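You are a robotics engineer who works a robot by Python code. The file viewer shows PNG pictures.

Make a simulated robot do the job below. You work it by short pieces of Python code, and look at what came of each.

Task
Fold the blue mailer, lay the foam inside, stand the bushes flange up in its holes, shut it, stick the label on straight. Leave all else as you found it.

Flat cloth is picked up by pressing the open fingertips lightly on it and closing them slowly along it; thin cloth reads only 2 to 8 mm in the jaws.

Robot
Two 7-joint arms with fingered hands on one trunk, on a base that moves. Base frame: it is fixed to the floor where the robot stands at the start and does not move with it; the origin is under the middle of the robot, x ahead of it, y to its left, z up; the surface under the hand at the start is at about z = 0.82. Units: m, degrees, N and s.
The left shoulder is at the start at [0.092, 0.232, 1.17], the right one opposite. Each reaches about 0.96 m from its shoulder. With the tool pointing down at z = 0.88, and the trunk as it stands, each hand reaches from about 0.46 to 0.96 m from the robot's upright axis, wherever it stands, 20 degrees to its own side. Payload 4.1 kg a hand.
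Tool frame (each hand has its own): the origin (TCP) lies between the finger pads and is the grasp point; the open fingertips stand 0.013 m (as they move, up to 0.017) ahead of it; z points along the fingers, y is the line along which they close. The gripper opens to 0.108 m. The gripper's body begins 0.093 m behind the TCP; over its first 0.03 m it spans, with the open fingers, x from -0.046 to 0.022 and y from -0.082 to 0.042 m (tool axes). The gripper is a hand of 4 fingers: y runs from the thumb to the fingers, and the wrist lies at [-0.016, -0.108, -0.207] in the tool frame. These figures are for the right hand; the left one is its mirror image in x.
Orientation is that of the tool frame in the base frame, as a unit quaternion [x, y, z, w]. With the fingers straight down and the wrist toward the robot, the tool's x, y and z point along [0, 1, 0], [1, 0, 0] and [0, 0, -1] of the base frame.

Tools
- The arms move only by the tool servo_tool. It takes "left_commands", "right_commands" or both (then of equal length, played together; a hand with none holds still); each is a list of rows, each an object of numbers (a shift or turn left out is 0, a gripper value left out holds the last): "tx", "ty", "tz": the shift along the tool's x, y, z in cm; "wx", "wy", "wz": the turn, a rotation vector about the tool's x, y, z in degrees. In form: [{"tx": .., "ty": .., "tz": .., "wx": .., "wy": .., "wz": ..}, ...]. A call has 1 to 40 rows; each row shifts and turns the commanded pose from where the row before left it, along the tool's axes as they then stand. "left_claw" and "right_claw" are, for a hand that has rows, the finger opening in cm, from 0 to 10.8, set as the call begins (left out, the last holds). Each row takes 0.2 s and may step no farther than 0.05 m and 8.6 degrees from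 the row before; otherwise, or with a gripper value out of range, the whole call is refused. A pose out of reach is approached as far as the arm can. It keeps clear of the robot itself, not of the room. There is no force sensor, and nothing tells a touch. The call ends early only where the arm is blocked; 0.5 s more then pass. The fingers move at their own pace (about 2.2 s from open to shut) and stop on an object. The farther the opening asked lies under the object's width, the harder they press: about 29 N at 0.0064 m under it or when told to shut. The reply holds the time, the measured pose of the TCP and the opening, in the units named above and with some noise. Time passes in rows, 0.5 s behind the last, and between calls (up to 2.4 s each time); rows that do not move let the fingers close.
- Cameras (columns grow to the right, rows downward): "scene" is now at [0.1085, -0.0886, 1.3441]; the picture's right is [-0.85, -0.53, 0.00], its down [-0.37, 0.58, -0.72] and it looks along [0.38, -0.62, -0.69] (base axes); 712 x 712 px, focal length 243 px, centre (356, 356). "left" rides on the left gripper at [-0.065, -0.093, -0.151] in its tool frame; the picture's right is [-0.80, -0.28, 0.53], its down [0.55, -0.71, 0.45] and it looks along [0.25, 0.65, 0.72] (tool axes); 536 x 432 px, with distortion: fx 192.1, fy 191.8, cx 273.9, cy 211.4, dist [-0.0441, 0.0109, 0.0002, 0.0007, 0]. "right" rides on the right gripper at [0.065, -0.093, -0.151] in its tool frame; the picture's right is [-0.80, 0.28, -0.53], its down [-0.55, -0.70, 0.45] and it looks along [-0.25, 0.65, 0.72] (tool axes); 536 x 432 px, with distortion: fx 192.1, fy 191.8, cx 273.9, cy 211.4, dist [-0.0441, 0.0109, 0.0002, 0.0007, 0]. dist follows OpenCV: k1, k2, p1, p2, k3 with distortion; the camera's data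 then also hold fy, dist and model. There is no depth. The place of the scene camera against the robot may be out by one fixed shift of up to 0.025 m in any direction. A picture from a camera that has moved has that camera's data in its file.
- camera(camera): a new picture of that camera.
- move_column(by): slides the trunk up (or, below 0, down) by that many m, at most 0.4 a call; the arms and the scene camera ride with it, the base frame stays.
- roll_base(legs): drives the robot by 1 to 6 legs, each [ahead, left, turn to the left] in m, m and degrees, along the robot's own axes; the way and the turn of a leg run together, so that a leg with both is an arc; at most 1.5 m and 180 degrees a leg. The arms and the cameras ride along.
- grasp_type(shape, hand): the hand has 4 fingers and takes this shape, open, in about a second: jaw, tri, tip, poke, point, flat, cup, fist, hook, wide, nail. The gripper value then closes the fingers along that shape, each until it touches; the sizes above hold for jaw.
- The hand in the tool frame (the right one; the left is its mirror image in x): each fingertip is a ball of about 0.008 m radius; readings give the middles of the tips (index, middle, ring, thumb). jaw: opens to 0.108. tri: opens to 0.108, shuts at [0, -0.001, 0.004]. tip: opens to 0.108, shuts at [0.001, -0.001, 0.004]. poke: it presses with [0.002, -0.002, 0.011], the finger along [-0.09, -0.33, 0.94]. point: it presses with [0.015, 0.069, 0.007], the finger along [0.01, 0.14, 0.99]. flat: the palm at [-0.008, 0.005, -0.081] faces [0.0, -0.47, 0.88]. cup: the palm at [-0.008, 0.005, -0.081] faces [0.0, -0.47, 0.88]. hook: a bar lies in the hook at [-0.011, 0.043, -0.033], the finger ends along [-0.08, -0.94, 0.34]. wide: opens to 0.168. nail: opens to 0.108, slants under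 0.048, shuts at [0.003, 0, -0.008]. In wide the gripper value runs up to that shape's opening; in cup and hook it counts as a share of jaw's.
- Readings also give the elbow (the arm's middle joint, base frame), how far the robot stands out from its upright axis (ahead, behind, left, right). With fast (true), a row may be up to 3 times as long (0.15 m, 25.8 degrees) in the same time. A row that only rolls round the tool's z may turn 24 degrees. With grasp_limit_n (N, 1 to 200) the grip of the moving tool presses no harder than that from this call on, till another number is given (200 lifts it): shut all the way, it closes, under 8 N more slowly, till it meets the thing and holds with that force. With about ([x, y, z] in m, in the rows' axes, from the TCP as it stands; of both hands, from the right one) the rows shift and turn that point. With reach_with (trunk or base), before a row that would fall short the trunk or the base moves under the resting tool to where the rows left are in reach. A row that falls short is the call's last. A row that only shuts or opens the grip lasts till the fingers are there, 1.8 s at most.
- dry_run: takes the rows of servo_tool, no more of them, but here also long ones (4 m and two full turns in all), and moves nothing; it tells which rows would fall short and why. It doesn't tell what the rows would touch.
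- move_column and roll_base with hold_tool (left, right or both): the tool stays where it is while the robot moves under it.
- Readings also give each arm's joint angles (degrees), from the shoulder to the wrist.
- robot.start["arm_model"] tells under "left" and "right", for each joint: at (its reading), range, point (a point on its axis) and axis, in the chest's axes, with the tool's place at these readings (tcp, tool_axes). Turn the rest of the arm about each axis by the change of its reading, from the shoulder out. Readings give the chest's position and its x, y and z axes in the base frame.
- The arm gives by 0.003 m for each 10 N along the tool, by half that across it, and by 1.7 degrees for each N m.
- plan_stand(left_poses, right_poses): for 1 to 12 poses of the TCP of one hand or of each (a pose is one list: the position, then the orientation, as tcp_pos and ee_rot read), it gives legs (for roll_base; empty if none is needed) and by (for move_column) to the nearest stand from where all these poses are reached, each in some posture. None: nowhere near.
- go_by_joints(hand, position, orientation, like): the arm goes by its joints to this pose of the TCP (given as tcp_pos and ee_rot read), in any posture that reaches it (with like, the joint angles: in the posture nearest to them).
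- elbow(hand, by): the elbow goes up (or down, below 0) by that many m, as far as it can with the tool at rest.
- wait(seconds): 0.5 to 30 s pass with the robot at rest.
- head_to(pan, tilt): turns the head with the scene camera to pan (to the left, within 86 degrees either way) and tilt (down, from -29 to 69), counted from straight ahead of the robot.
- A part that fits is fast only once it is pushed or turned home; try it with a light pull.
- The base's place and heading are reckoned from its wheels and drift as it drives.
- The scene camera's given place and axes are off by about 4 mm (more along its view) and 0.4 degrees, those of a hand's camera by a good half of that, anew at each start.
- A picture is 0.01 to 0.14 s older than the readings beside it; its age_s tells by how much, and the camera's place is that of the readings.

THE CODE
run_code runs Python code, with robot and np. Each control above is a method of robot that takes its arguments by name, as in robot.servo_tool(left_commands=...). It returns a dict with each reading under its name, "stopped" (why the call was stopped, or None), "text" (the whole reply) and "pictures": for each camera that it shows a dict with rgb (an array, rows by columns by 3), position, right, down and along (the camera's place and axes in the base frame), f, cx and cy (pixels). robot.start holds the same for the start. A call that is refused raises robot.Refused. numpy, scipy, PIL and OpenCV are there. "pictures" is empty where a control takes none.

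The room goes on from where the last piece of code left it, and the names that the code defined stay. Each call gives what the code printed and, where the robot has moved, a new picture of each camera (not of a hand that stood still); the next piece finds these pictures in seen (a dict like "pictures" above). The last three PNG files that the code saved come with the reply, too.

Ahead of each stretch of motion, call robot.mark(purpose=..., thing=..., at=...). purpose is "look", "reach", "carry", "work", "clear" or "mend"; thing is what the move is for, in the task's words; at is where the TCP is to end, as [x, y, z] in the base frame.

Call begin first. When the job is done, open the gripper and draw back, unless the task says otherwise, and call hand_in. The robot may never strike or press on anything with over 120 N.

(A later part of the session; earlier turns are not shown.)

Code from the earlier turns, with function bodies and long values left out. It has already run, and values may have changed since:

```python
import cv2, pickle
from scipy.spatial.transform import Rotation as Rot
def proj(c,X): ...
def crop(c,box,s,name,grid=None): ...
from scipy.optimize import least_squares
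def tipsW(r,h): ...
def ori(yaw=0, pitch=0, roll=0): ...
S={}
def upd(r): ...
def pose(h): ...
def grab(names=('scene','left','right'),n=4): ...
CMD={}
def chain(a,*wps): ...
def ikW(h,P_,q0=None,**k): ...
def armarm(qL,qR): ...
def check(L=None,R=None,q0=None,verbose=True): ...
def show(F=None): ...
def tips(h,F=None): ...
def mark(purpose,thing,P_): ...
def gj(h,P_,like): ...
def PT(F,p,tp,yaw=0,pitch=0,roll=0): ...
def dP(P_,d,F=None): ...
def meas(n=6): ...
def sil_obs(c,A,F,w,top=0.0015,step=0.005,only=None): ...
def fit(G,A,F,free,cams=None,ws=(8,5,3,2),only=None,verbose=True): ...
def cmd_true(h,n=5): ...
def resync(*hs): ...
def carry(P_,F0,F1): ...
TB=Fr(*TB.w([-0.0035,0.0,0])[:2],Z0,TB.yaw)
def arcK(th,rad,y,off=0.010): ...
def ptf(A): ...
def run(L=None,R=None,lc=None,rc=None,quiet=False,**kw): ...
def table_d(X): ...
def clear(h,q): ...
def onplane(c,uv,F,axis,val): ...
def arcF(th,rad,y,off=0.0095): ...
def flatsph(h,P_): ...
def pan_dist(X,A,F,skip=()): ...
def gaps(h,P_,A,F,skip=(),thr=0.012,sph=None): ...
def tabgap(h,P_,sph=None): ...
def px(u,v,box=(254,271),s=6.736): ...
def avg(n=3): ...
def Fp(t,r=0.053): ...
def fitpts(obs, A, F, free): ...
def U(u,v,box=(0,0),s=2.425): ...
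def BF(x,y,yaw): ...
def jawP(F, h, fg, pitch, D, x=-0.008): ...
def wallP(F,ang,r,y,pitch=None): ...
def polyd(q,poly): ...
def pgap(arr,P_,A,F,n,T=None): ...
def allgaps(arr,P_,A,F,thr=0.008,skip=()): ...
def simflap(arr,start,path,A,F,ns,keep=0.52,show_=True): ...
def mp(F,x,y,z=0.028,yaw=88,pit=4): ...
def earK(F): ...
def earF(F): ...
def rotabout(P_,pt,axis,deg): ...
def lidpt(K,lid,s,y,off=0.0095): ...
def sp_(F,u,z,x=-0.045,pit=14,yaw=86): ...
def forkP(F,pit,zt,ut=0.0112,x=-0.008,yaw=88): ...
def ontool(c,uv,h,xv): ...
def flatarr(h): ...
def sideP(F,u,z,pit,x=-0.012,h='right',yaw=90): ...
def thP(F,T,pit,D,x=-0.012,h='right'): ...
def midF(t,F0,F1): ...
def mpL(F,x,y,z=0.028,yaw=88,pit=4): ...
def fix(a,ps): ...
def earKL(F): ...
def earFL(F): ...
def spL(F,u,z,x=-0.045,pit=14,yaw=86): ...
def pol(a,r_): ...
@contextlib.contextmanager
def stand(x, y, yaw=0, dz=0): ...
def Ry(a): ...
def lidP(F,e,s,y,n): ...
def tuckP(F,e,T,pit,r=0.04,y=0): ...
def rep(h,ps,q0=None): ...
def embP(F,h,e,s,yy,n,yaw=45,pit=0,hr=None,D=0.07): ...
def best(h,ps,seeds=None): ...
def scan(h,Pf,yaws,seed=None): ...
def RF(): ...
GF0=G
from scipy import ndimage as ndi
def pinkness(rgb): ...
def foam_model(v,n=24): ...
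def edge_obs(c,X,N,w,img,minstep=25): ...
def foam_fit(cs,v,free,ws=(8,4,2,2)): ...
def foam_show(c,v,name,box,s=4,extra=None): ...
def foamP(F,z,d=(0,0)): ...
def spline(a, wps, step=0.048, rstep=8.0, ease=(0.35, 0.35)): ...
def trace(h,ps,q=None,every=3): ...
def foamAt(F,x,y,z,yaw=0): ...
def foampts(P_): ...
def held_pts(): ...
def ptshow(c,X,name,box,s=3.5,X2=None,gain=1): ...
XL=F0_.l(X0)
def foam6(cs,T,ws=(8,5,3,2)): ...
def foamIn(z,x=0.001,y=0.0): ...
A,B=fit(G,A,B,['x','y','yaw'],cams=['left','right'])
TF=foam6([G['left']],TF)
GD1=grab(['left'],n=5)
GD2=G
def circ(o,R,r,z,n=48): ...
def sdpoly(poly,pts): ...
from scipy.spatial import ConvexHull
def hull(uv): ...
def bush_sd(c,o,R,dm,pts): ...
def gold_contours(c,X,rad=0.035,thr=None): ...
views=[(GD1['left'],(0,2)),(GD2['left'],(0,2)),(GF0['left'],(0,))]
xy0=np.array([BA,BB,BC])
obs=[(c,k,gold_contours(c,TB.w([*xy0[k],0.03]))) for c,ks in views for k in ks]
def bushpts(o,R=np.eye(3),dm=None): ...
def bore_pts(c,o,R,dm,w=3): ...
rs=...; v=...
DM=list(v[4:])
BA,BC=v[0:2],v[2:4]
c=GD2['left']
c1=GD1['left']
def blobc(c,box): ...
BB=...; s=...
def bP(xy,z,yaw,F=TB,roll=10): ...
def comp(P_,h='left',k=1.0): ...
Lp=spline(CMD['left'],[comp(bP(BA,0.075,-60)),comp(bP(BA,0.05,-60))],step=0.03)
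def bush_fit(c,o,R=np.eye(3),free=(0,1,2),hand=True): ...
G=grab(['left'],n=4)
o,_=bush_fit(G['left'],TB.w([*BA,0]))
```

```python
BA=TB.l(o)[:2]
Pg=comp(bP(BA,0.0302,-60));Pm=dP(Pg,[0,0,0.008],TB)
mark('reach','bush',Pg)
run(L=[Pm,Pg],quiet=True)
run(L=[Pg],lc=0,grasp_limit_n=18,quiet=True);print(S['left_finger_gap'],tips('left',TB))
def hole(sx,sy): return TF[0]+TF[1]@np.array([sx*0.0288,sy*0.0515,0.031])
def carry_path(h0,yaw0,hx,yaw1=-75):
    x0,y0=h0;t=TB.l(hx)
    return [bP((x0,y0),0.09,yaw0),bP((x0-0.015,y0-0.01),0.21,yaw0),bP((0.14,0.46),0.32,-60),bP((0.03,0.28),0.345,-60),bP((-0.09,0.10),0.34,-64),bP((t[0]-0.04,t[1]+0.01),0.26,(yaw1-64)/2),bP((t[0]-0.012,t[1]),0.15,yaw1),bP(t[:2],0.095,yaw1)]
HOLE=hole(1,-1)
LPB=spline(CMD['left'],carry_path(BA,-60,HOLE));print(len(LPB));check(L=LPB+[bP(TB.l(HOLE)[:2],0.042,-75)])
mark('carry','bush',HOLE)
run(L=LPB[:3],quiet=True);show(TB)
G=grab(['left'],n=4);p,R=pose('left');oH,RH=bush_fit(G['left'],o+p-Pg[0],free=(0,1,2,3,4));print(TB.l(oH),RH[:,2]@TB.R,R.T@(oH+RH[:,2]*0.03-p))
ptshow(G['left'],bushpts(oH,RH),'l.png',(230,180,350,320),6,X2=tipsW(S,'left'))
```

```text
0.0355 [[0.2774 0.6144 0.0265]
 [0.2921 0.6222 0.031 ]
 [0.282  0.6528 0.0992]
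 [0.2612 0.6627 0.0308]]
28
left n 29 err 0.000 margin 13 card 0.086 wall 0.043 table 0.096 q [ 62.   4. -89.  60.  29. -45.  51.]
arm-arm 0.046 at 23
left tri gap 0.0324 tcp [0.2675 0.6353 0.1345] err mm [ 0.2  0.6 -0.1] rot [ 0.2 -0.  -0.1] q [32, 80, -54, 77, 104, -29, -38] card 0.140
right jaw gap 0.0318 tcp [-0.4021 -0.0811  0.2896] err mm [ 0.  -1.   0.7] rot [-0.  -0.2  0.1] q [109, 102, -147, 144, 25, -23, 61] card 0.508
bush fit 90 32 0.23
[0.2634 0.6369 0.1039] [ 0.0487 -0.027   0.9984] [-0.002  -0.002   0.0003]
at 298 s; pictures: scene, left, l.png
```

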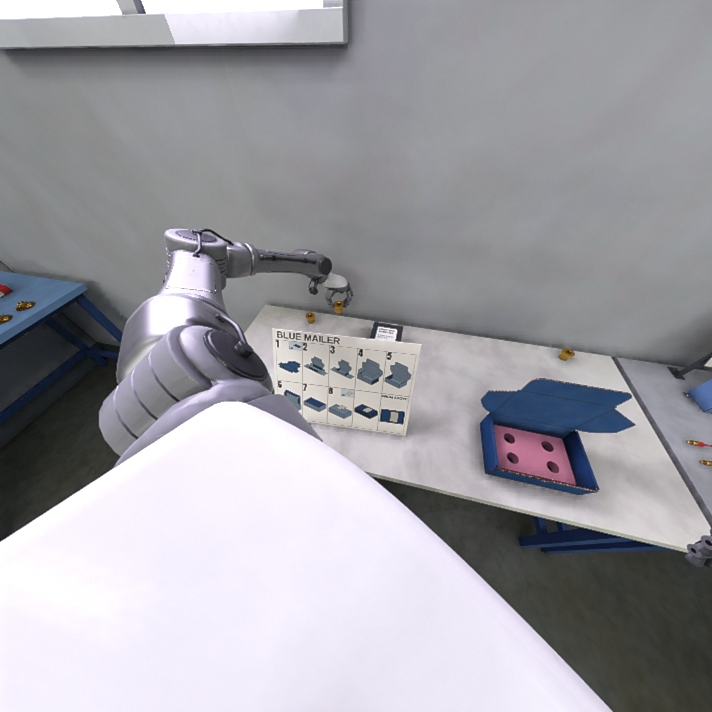

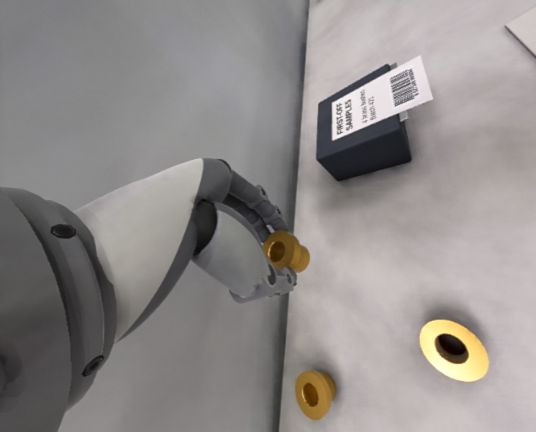

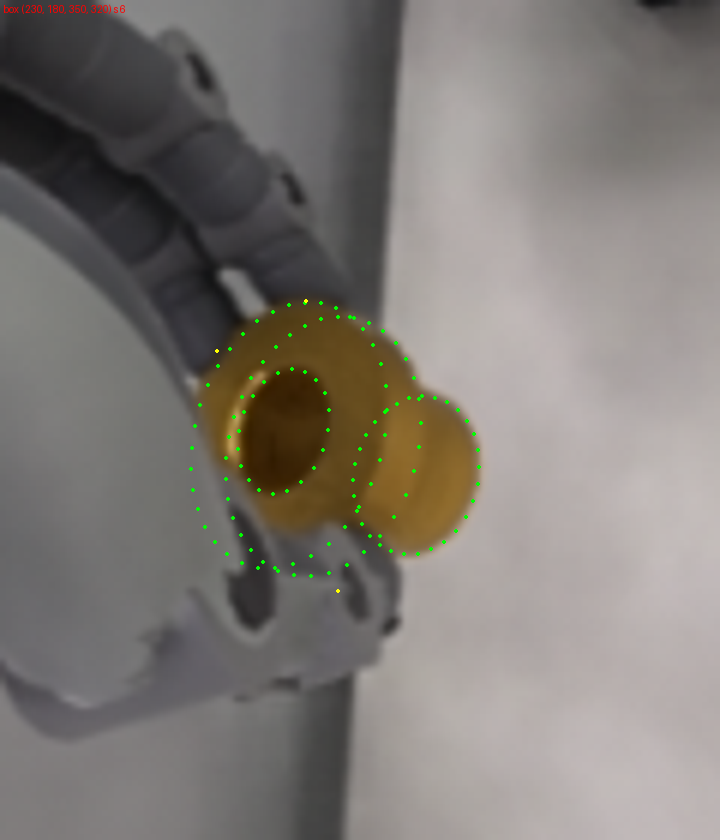

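```python
p,R=pose('left');bh=(R.T@(oH-p),R.T@RH)
run(L=LPB[3:],quiet=True);show(B);print(TB.l(S['left_elbow']))
def held_bush(h='left',n=4):
    global G,bh,TF
    G=grab([h],n=n);p,R=pose(h);o,Rb=bush_fit(G[h],p+R@bh[0],R@bh[1],free=(0,1,2,3,4));bh=(R.T@(o-p),R.T@Rb);return o,Rb
oH,RH=held_bush()
TF=foam6([G['left']],TF);print('foam',B.l(TF[0]),Rot.from_matrix(B.R.T@TF[1]).as_rotvec(degrees=True))
HOLE=hole(1,-1);print('bush bottom rel hole',B.R.T@(oH-HOLE),'axis',RH[:,2]@B.R)
ptshow(G['left'],np.vstack([bushpts(oH,RH),TF[0]+XL@TF[1].T]),'l.png',(200,140,420,432),4)
```

```text
left tri gap 0.0323 tcp [ 0.0227 -0.0511  0.0983] err mm [ 0.1  0.2 -0.2] rot [-0.1 -0.  -0. ] q [64, 8, -84, 71, 30, -52, 50] card 0.090
right jaw gap 0.0318 tcp [-0.2559 -0.0544  0.2888] err mm [ 1.  -2.3 -0.1] rot [ 0.  -0.   0.1] q [110, 102, -147, 145, 26, -24, 60] card 0.508
[-0.1308  0.3522  0.3775]
bush fit 89 14 0.4
n [117] med 0.14
foam [-0.0048 -0.0006  0.0021] [-0.1055  0.3328 -0.3015]
bush bottom rel hole [-0.0014  0.0024  0.0287] axis [ 0.0817 -0.0581  0.995 ]
at 304 s; pictures: scene, left, l.png
```

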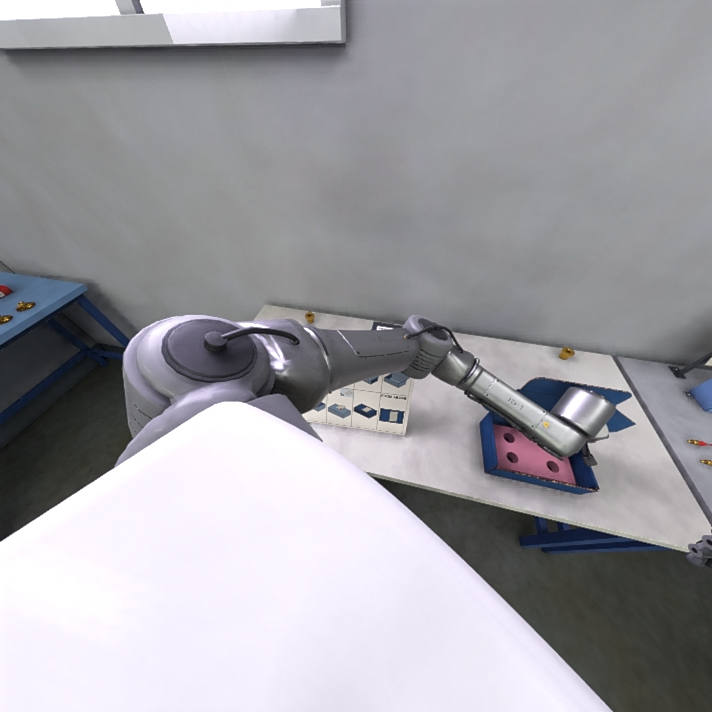

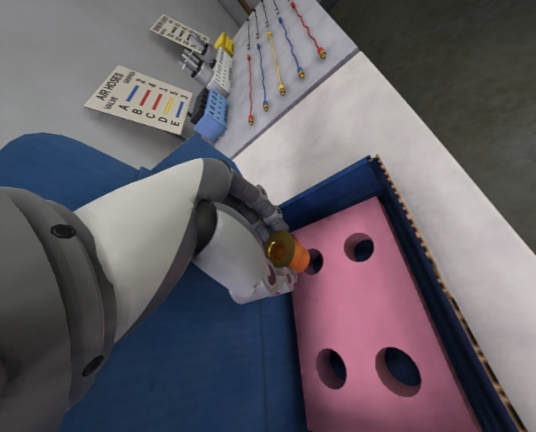

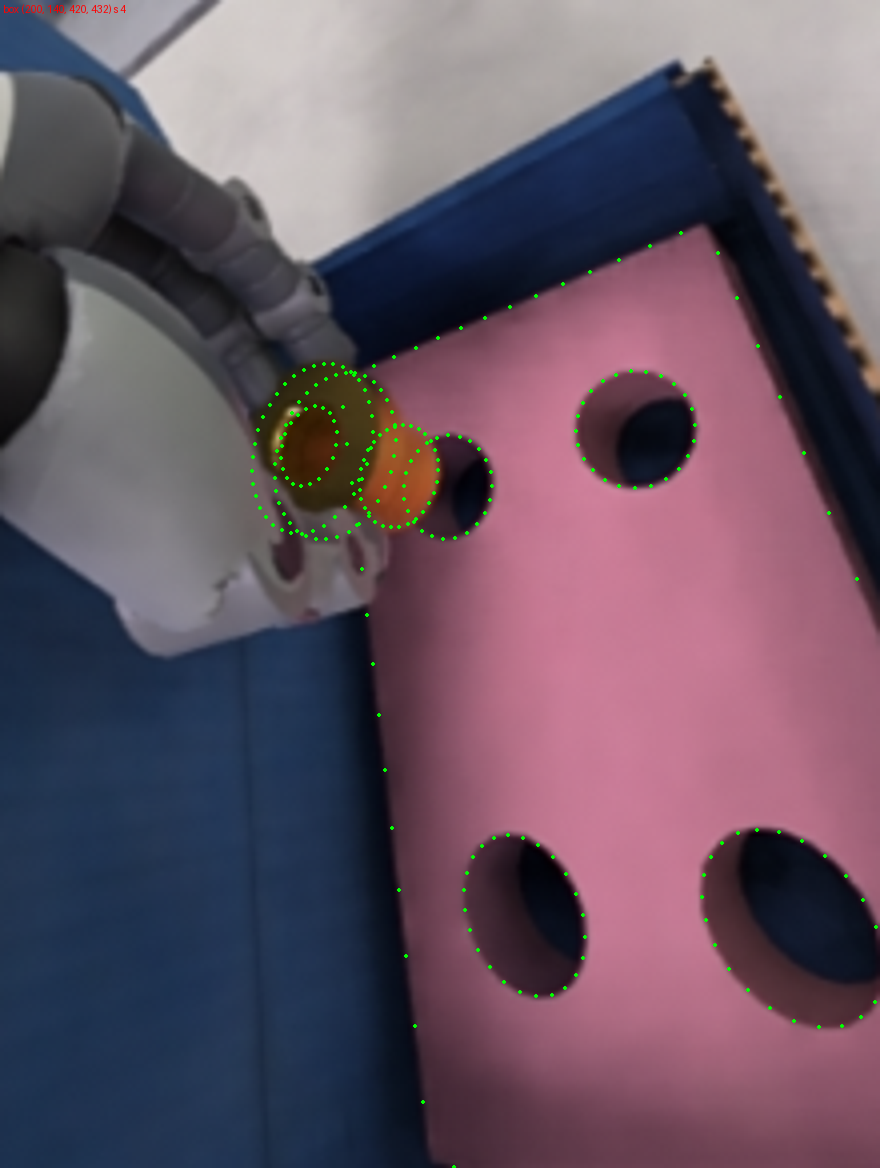

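```python
v=np.array([0.2726,0.6376,*BC,*DM,0.0])
for it in range(2):
    pos={0:v[0:2],2:v[2:4]};bo=[(c,k,bore_pts(c,TB.w([*pos[k],v[9]]),np.eye(3),v[4:9])) for c,k,_ in obs]
    def rs(v):
        dm=v[4:9];pos={0:v[0:2],2:v[2:4]}
        return np.concatenate([bush_sd(c,TB.w([*pos[k],v[9]]),np.eye(3),dm,pts) for c,k,pts in obs]+[sdpoly(hull(proj(c,circ(TB.w([*pos[k],v[9]]),np.eye(3),dm[4],dm[1]))),pts)*1.5 for c,k,pts in bo])
    s=least_squares(rs,v,loss='cauchy',f_scale=0.7,x_scale=0.01);v=s.x;print(v.round(4),np.median(np.abs(s.fun)))
DM=[0.0212,0.037,0.0075,0.0141,0.0099]
bh=(bh[0]-bh[1][:,2]*0.003,bh[1])
oH,RH=held_bush(n=6);print('bush bottom rel hole',B.R.T@(oH-HOLE),'axis',RH[:,2]@B.R)
ptshow(G['left'],np.vstack([bushpts(oH,RH)[::2]]),'l.png',(245,210,335,290),11,gain=1.5)
```

```text
[ 0.2727  0.6375  0.2875  0.7798  0.0212  0.0341  0.0082  0.0138  0.0099 -0.0005] 0.37759797761375163
[ 0.2727  0.6375  0.2875  0.7798  0.0212  0.0341  0.0082  0.0138  0.0099 -0.0004] 0.3802890126976203
bush fit 91 12 0.26
bush bottom rel hole [ 0.0042 -0.0004  0.02  ] axis [ 0.0233 -0.0683  0.9974]
at 304 s; pictures: l.png
```

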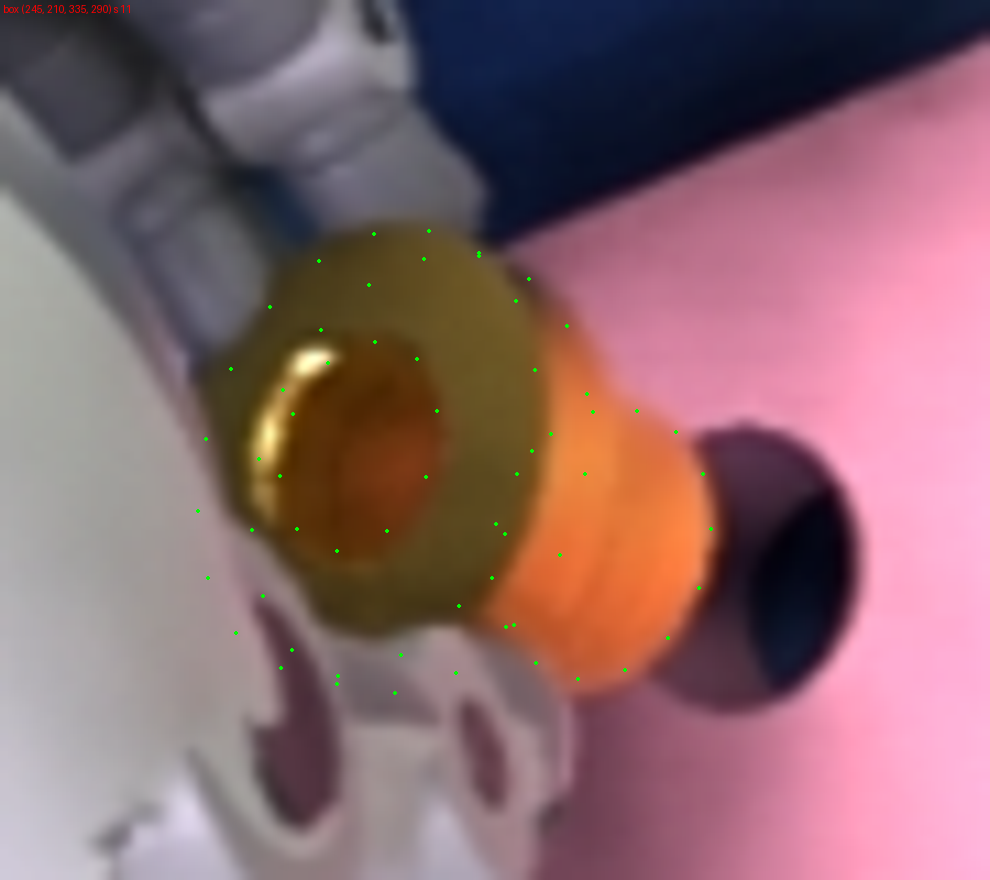

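```python
c=G['left'];UU=lambda L:np.array([U(u,v,(245,210),11) for u,v in L])
top=UU([(400,220),(470,245),(520,305),(547,390),(543,470),(520,545),(485,600),(325,235)]);bore=UU([(385,335),(440,390),(440,460),(405,535),(340,567),(268,520),(248,440),(288,352)])
low=UU([(600,365),(622,430),(620,500),(595,575),(560,625)]);bot=UU([(660,415),(700,460),(718,530),(700,600),(660,660),(600,695)])
p,R=pose('left');tw=tipsW(S,'left')[[0,1,3]];print(np.array(S['left_fingertips']))
def mk(v):
    Rb=Rot.from_rotvec([v[3],v[4],0]).as_matrix();return p+v[:3],Rb
def rs(v,w=300):
    t,Rb=mk(v);H,tf,rb,ri=v[5:9];e=[]
    for pts,r_,z in((top,0.0212,0),(bore,ri,0),(low,0.0212,-tf),(bot,rb,-H)): e.append(sdpoly(hull(proj(c,circ(t,Rb,r_,z,96))),pts))
    q=(tw-t)@Rb;rr=np.hypot(q[:,0],q[:,1]);e.append((rr-rr.mean())*w);e.append([(rb-0.014)*1000,(H-0.036)*300,(ri-0.0099)*1000])
    return np.concatenate(e)
s=least_squares(rs,[0,0,0.004,0,0,0.036,0.01,0.014,0.0099],x_scale=0.01);t,Rb=mk(s.x);print(s.x.round(4),np.abs(s.fun).max().round(2),(tw-t)@Rb)
DM=[0.0212,s.x[5],s.x[6],s.x[7],s.x[8]];oH,RH=t-Rb[:,2]*DM[1],Rb
print('bush bottom rel hole',B.R.T@(oH-HOLE),'axis',RH[:,2]@B.R)
GR=grab(['right'],n=6)
ptshow(c,bushpts(oH,RH)[::2],'l.png',(245,210,335,290),11,gain=1.5);ptshow(GR['right'],bushpts(oH,RH)[::4],'r.png',(225,160,285,215),16,gain=1.3,X2=TF[0]+XL@TF[1].T)
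```

```text
[[-0.0097  0.0224  0.0039]
 [ 0.0087  0.0236  0.0037]
 [ 0.0269 -0.0036 -0.0708]
 [ 0.0016 -0.0267  0.0027]]
[-0.0003  0.0009  0.002   0.0074 -0.0474  0.0384  0.0111  0.0146  0.0106] 1.2 [[-0.0089 -0.0234 -0.0068]
 [ 0.0094 -0.0245 -0.0043]
 [ 0.002   0.0258 -0.0047]]
bush bottom rel hole [-0.0001  0.0026  0.0289] axis [-0.0437 -0.0199  0.9988]
at 304 s; pictures: l.png, r.png
```

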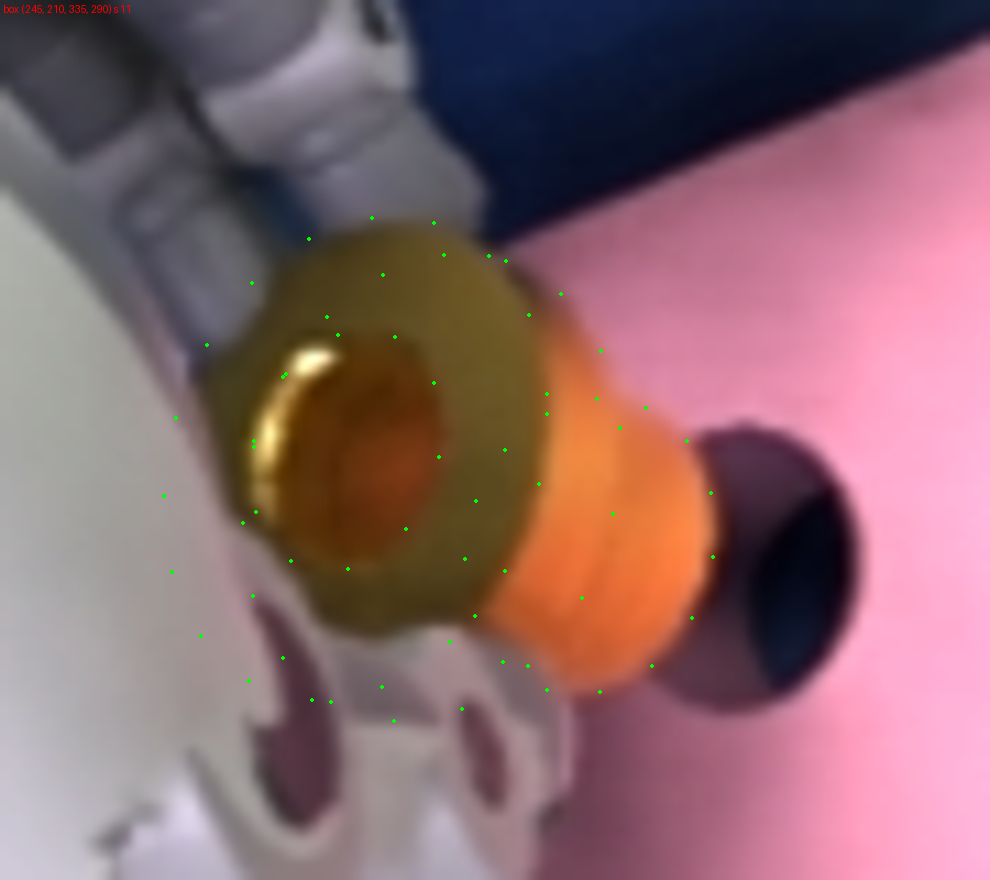

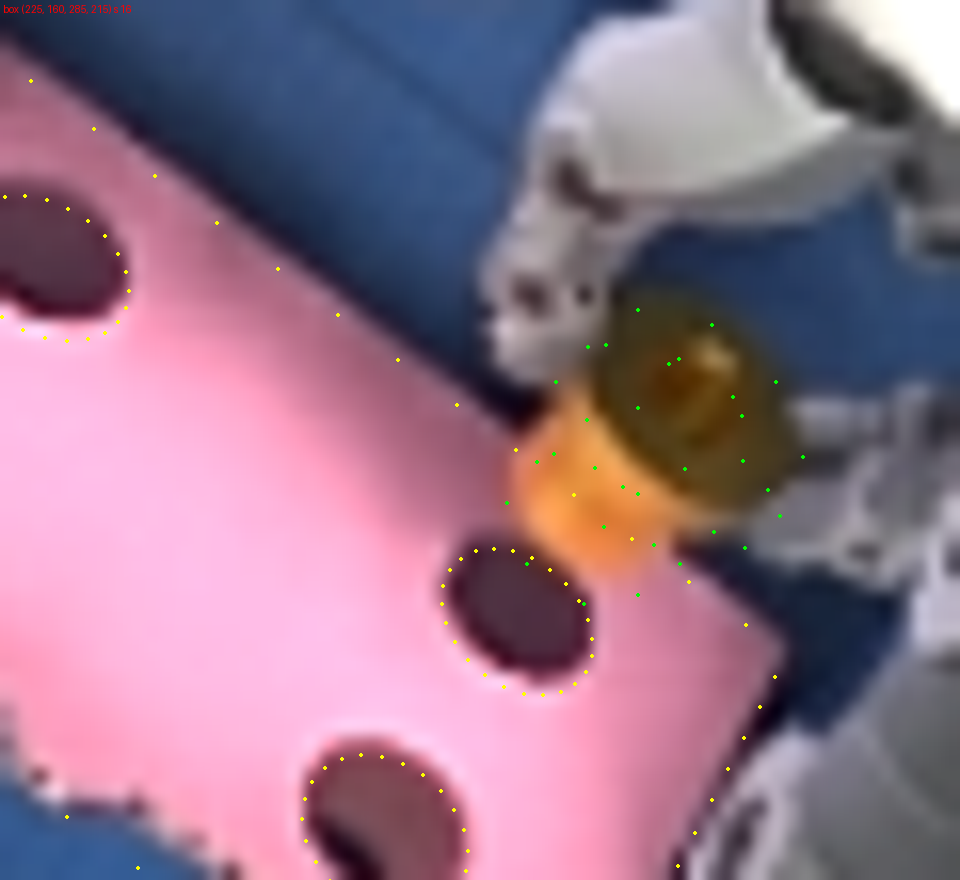

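```python
p,R=pose('left');bh=(R.T@(oH-p),R.T@RH);BH0=bh
def bushTo(X,h='left',Rn=None):
    p,R=pose(h);Rc=CMD[h][1] if Rn is None else Rn;return X-Rc@CMD[h][1].T@R@bh[0]-(p-CMD[h][0]),Rc
Lp=[bushTo(HOLE+[0,0,z]) for z in(0.014,0.003)]
run(L=Lp);G=grab(['left','right'],n=4);p,R=pose('left');oH,RH=p+R@bh[0],R@bh[1]
TF=foam6([G['left']],TF);HOLE=hole(1,-1);print('bush bottom rel hole',B.R.T@(oH-HOLE))
ptshow(G['left'],bushpts(oH,RH)[::2],'l.png',(245,210,335,290),11,gain=1.5,X2=TF[0]+XL@TF[1].T);crop(G['right'],(225,160,285,215),16,'r.png')
```

```text
left tri gap 0.0323 tcp [ 0.0239 -0.0534  0.0735] err mm [1.2 0.5 0.9] rot [-0.  -0.1 -0.1] q [63, 6, -85, 66, 29, -49, 49] card 0.092
right jaw gap 0.0318 tcp [-0.2559 -0.0544  0.2889] err mm [ 1.  -2.2 -0. ] rot [ 0.  -0.   0.1] q [110, 102, -147, 145, 26, -24, 60] card 0.508
n [103] med 0.21
bush bottom rel hole [0.0004 0.001  0.0035]
at 305 s; pictures: scene, left, l.png, r.png
```

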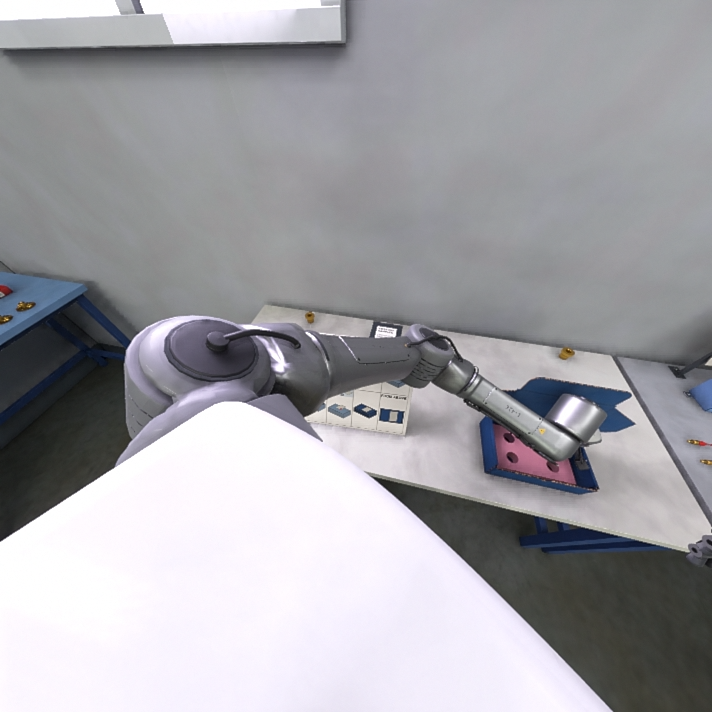

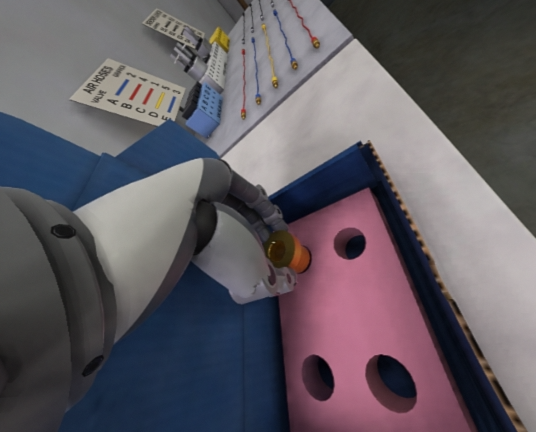

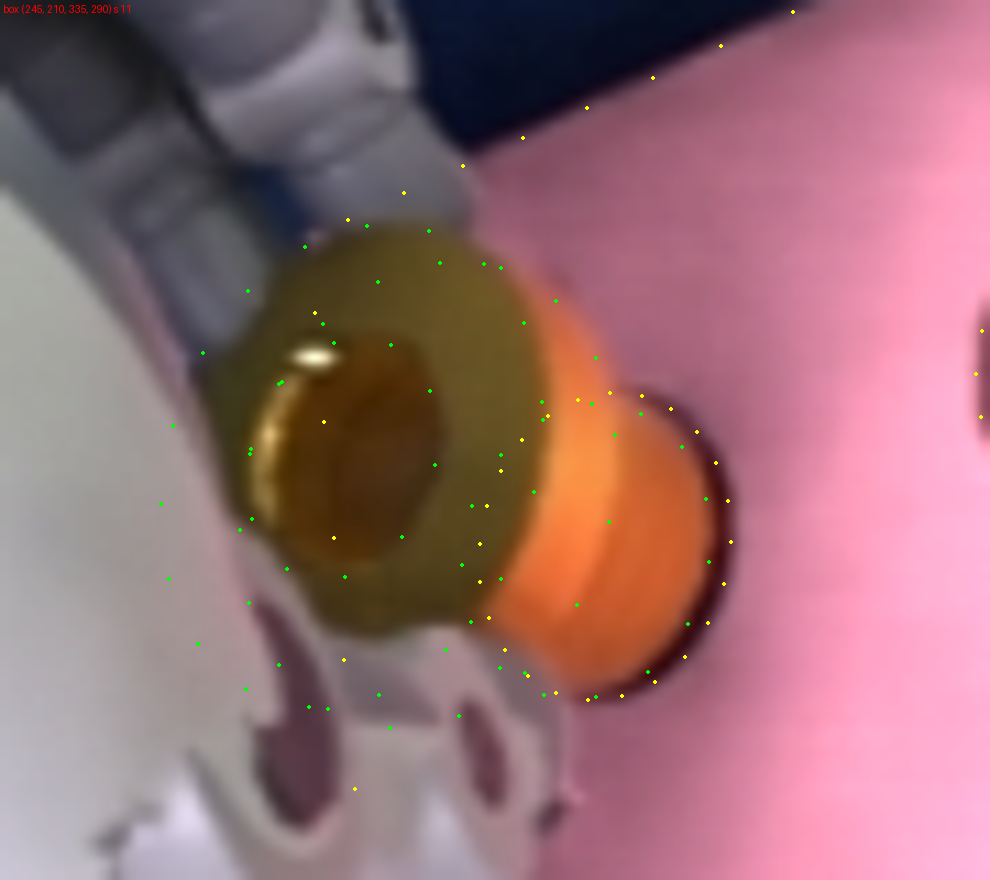

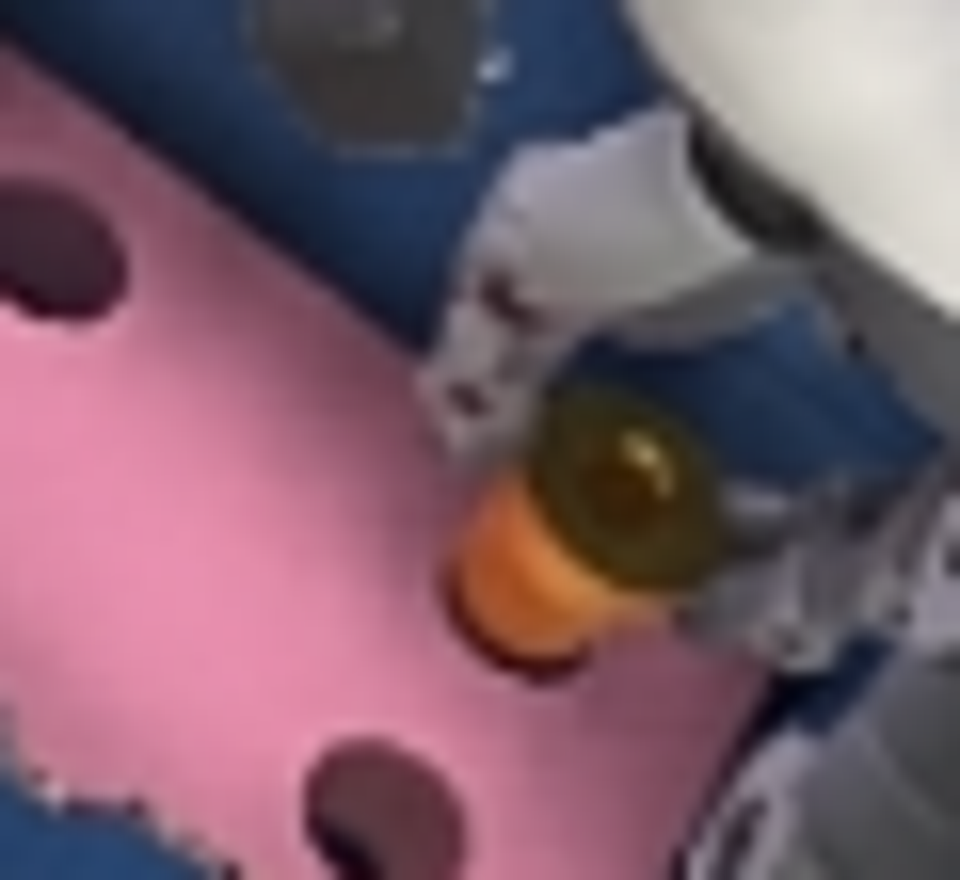

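```python
P0=CMD['left']
Lp=[dP(P0,[0,-0.0003,-z]) for z in(0.008,0.017,0.025)]
mark('carry','bush',Lp[-1])
run(L=Lp);P1=Lp[-1]
ok=np.linalg.norm(pose('left')[0]-P1[0])<0.004
if ok:
    mark('clear','bush',dP(P1,[-0.01,0.003,0.06]))
    run(L=[P1],lc=4.7,quiet=True)
    run(L=[dP(P1,[0,0,0.01]),dP(P1,[-0.003,0.001,0.035]),dP(P1,[-0.012,0.004,0.07])])
G=grab(['left','right'],n=4)
TF=foam6([G['left']],TF);print('foam',B.l(TF[0]),Rot.from_matrix(B.R.T@TF[1]).as_rotvec(degrees=True))
ptshow(G['left'],bushpts(hole(1,-1)-[0,0,DM[1]-DM[2]])[::2],'l.png',(245,190,405,330),6,gain=1.5,X2=TF[0]+XL@TF[1].T);crop(G['right'],(205,150,295,230),11,'r.png')
```

```text
left tri gap 0.0323 tcp [ 0.0223 -0.0524  0.0495] err mm [-0.4  1.8  1.9] rot [-0.  -0.1 -0.1] q [61, 4, -86, 62, 28, -46, 49] card 0.095
right jaw gap 0.0318 tcp [-0.2559 -0.0546  0.2887] err mm [ 0.9 -2.4 -0.2] rot [ 0.  -0.   0.1] q [110, 102, -147, 145, 26, -24, 60] card 0.508
left tri gap 0.0451 tcp [ 0.0127 -0.0512  0.1182] err mm [ 2.  -1.   0.6] rot [-0.  -0.  -0.1] q [65, 9, -83, 75, 30, -56, 50] card 0.091
right jaw gap 0.0318 tcp [-0.256  -0.0546  0.2887] err mm [ 0.9 -2.4 -0.2] rot [ 0.  -0.   0.1] q [110, 102, -147, 145, 26, -23, 60] card 0.507
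n [110] med 0.15
foam [-0.0063  0.0007  0.003 ] [-0.0294  0.3348 -0.768 ]
at 308 s; pictures: scene, left, l.png, r.png
```

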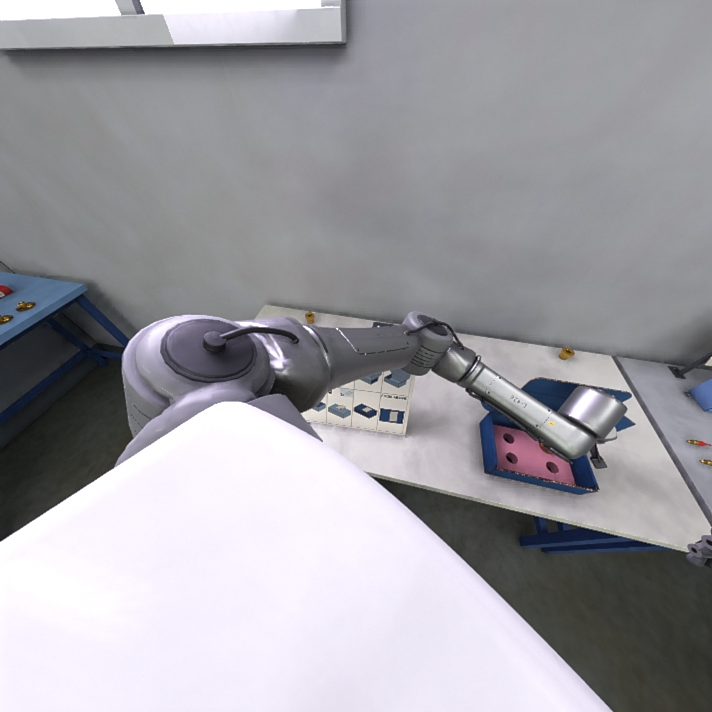

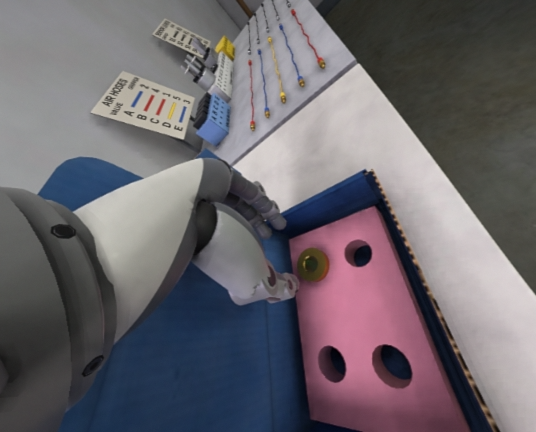

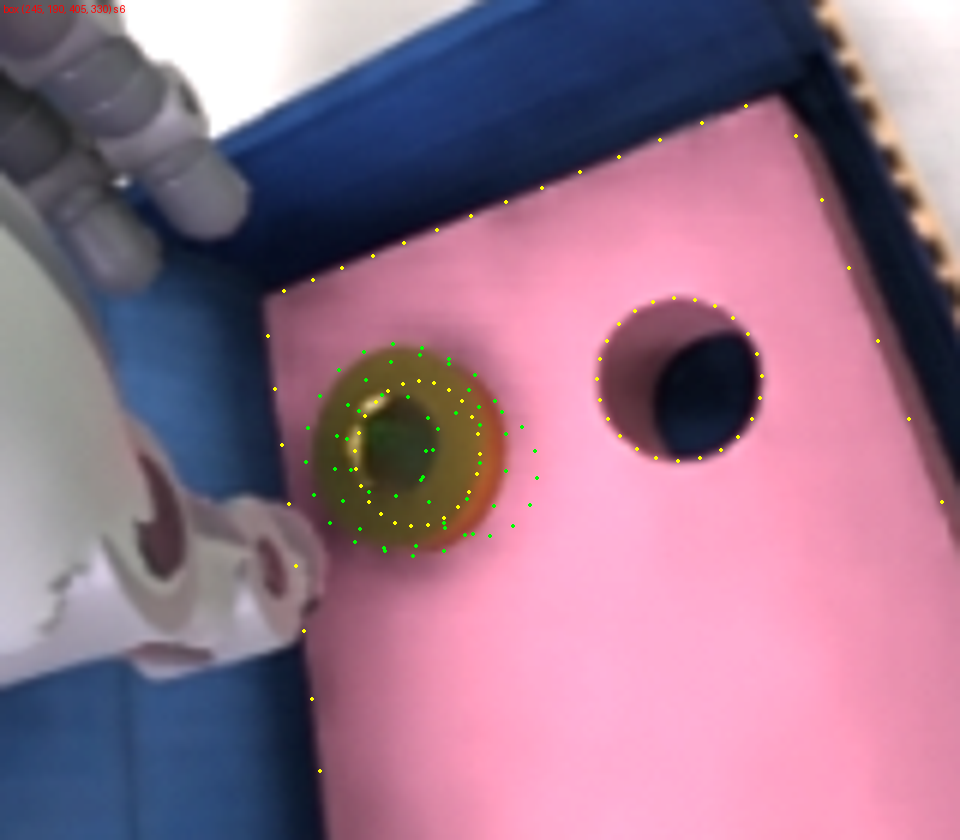

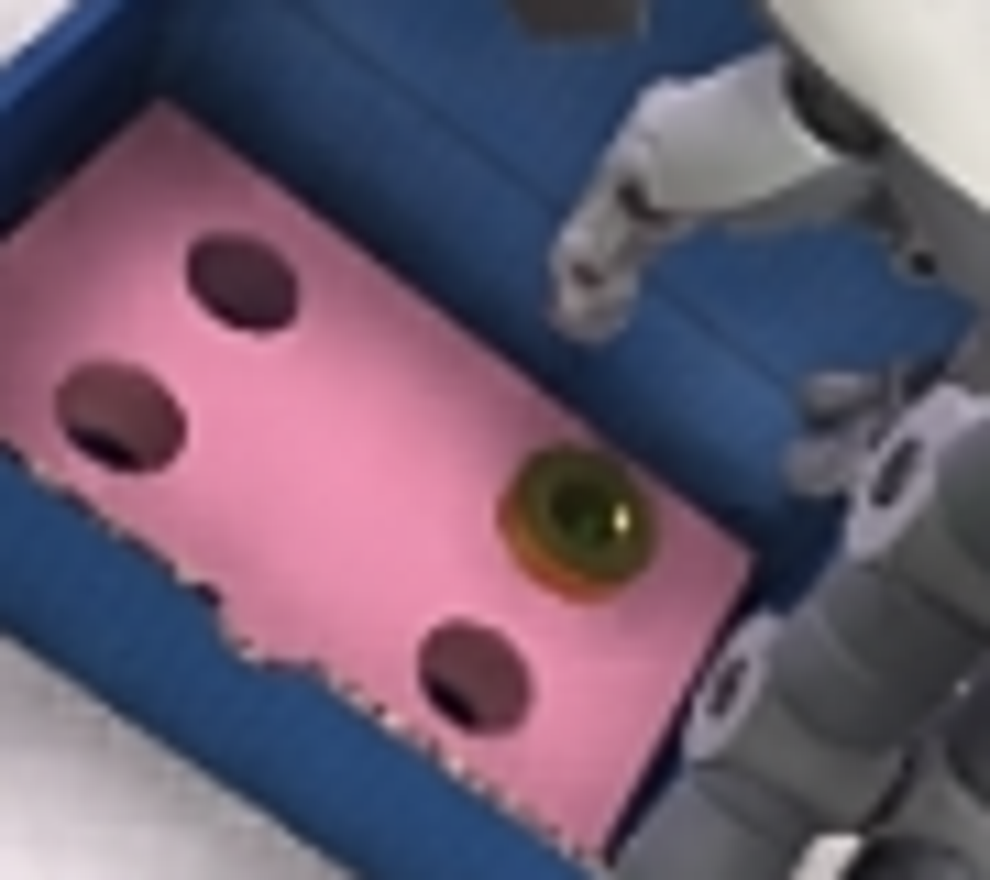

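```python
DMH=list(DM);DMP=[0.0212,0.0338,0.0081,0.0139,0.0099]
def reach_path(xy,yw):
    t=TB.l(CMD['left'][0])
    return spline(CMD['left'],[bP((t[0]-0.03,t[1]+0.02),0.24,-68),bP((-0.10,0.11),0.32,-62),bP((0.03,0.29),0.335,-60),bP((0.16,0.52),0.31,(yw-60)/2),bP((xy[0]-0.015,xy[1]-0.015),0.20,yw),bP(xy,0.10,yw)])
for yw in(-30,-45,-60):
    Lp=reach_path(BC,yw);print(yw,len(Lp));check(L=Lp+chain(Lp[-1],bP(BC,0.03,yw)))
for yw in(-45,-60,-75):
    Lp=reach_path(BB,yw)
    print('B',yw,len(Lp));check(L=Lp+chain(Lp[-1],bP(BB,0.03,yw)))
```

```text
-30 28
left n 30 err 0.000 margin 11 card 0.077 wall 0.010 table 0.085 q [ 28.  72. -60.  53. 103. -17. -23.]
arm-arm 0.049 at 2
-45 28
left n 30 err 0.000 margin 11 card 0.080 wall 0.017 table 0.085 q [ 28.  65. -42.  37. 119. -36. -67.]
arm-arm 0.049 at 2
-60 28
left n 30 err 0.029 margin 7 card 0.071 wall 0.026 table 0.087 q [ 39.  55.  -4.   9.  90. -60. -98.]
arm-arm 0.049 at 2
B -45 26
left n 28 err 0.000 margin 11 card 0.029 wall 0.150 table 0.085 q [  6.  82. -57.  82.   4.  -1.  67.]
arm-arm 0.049 at 2
B -60 26
left n 28 err 0.000 margin 11 card 0.036 wall 0.155 table 0.085 q [ 17.  85. -59.  87. 116. -10. -52.]
arm-arm 0.049 at 2
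B -75 26
left n 28 err 0.000 margin 11 card 0.056 wall 0.160 table 0.085 q [ 17.  82. -52.  76. 138. -28. -87.]
arm-arm 0.049 at 2
at 308 s; pictures: none, as the robot has not moved
```

```python
Lp=reach_path(BC,-42)
mark('reach','bush',TB.w([*BC,0.03]))
run(L=Lp,lc=6.0,quiet=True);show(TB);print(TB.l(S['left_elbow']))
DM=DMP
G=grab(['left'],n=4);o,_=bush_fit(G['left'],TB.w([*BC,0]));print(TB.l(o))
check(L=chain(CMD['left'],(bP(BC,0.03,-42),0.02)))
wallpts=TB.w(np.array([[x,y,0] for x in(0.343,0.368) for y in np.arange(0.6,0.95,0.02)]))
ptshow(G['left'],bushpts(o),'l.png',(180,120,420,400),4,X2=wallpts)
```

```text
left tri gap 0.0582 tcp [0.2859 0.7799 0.1039] err mm [-0.   1.1  0.4] rot [ 0.1  0.1 -0.1] q [26, 79, -50, 59, 113, -28, -43] card 0.133
right jaw gap 0.0318 tcp [-0.4016 -0.0802  0.2897] err mm [ 0.5 -0.2  0.8] rot [-0.  -0.2  0.1] q [110, 102, -148, 144, 26, -23, 60] card 0.507
[-0.115   0.8214  0.4706]
bush fit 103 32 0.25
[0.2873 0.7772 0.    ]
left n 4 err 0.000 margin 42 card 0.075 wall 0.017 table 0.081 q [ 25.  66. -40.  44. 111. -32. -56.]
arm-arm 0.792 at 3
at 315 s; pictures: scene, left, l.png
```

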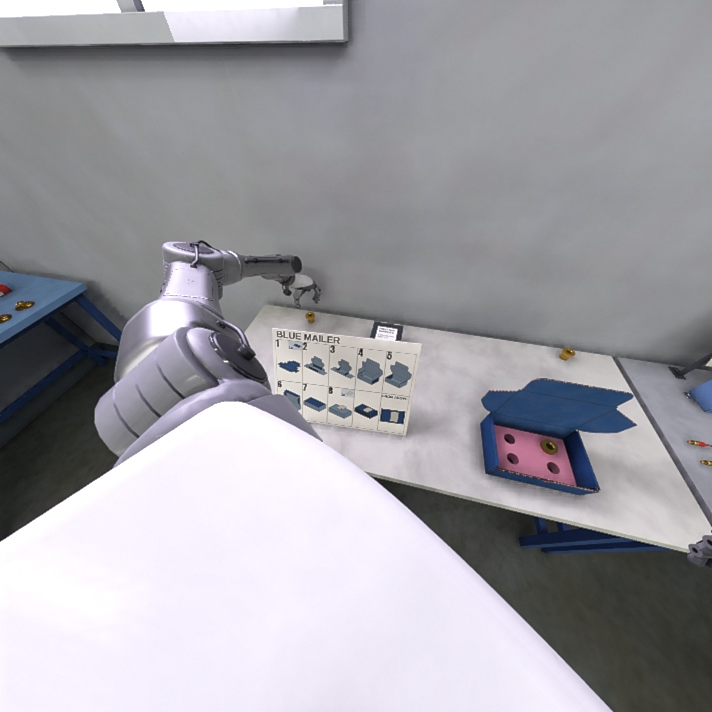

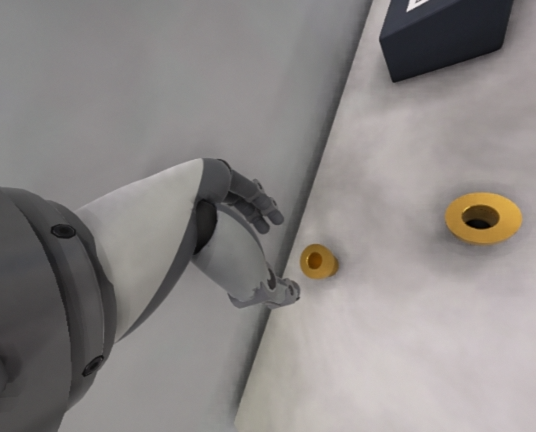

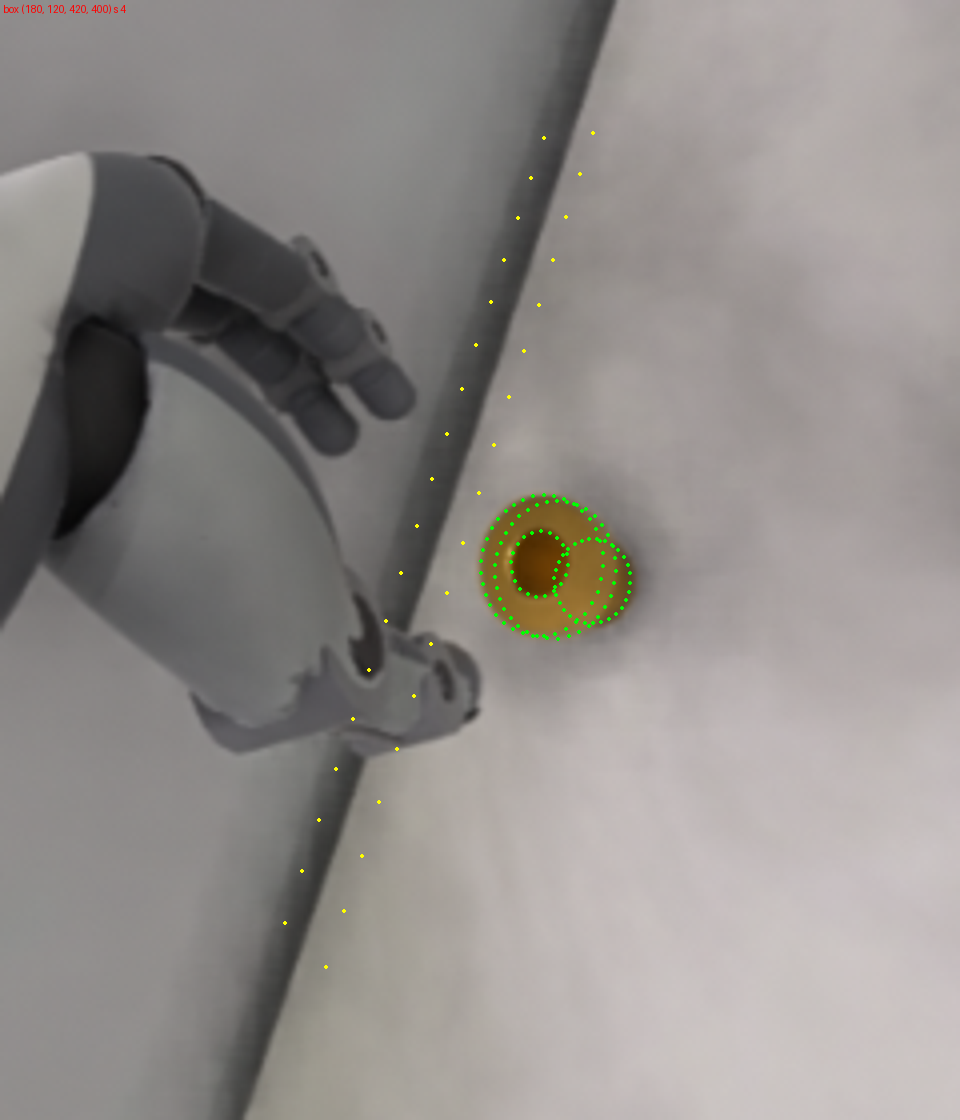

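```python
def pick(xy,yw,h='left',roll=10):
    Pg=comp(bP(xy,0.0302,yw,roll=roll),h);k='L' if h=='left' else 'R';ck='lc' if h=='left' else 'rc'
    ps=spline(CMD[h],[dP(Pg,[0,0,0.03],TB),Pg],step=0.035,ease=(0.6,0.2))
    run(**{k:ps},quiet=True);print('err',(pose(h)[0]-CMD[h][0]).round(4),tips(h,TB)[[0,1,3]].round(3).tolist())
    run(**{k:[Pg],ck:0},grasp_limit_n=18,quiet=True);print(S[h+'_finger_gap']);return Pg
BC=TB.l(o)[:2];Pg=pick(BC,-42)
HOLE=hole(1,1);bh=BH0
def place_pose(X,yaw=-75,roll=10):
    R=TB.R@ori(yaw,0,roll);return X-R@bh[0],R
def carry_path(h0,yaw0,hx,yaw1=-75):
    x0,y0=h0;t=TB.l(hx)
    return [bP((x0,y0),0.09,yaw0),bP((x0-0.015,y0-0.015),0.21,yaw0),bP((0.14,0.50),0.32,(yaw0-60)/2),bP((0.03,0.29),0.345,-60),bP((-0.10,0.13),0.34,-64),bP((t[0]-0.04,t[1]+0.01),0.26,(yaw1-64)/2),bP((t[0]-0.012,t[1]),0.15,yaw1),place_pose(hx+[0,0,0.012],yaw1)]
LPB=spline(CMD['left'],carry_path(BC,-42,HOLE),ease=(0.35,0.2));print(len(LPB));check(L=LPB+[place_pose(HOLE-[0,0,0.022])])
mark('carry','bush',HOLE)
run(L=LPB[:3],quiet=True);show(TB);print(np.array(S['left_fingertips']))
G=grab(['left'],n=4);p,R=pose('left');DM=DMH
ptshow(G['left'],bushpts(p+R@bh[0],R@bh[1])[::2],'l.png',(245,210,335,290),11,gain=1.2)
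```

```text
err [-0.0007 -0.0003  0.0008] [[0.307, 0.743, 0.027], [0.32, 0.757, 0.032], [0.259, 0.804, 0.033]]
0.034
30
left n 31 err 0.000 margin 12 card 0.038 wall 0.017 table 0.098 q [ 55.  19. -87.  85.  19. -54.  55.]
arm-arm 0.133 at 24
left tri gap 0.0321 tcp [0.2831 0.7746 0.1355] err mm [-0.7  0.3  0.5] rot [ 0.3 -0.2  0. ] q [27, 83, -52, 65, 112, -27, -38] card 0.156
right jaw gap 0.0318 tcp [-0.401  -0.0808  0.2895] err mm [ 1.1 -0.7  0.6] rot [ 0.1 -0.1  0.1] q [110, 102, -147, 144, 26, -23, 60] card 0.506
[[-0.0101  0.0228  0.0031]
 [ 0.0099  0.0246  0.004 ]
 [ 0.0271 -0.0041 -0.0707]
 [ 0.0031 -0.0255  0.0032]]
at 320 s; pictures: scene, left, l.png
```

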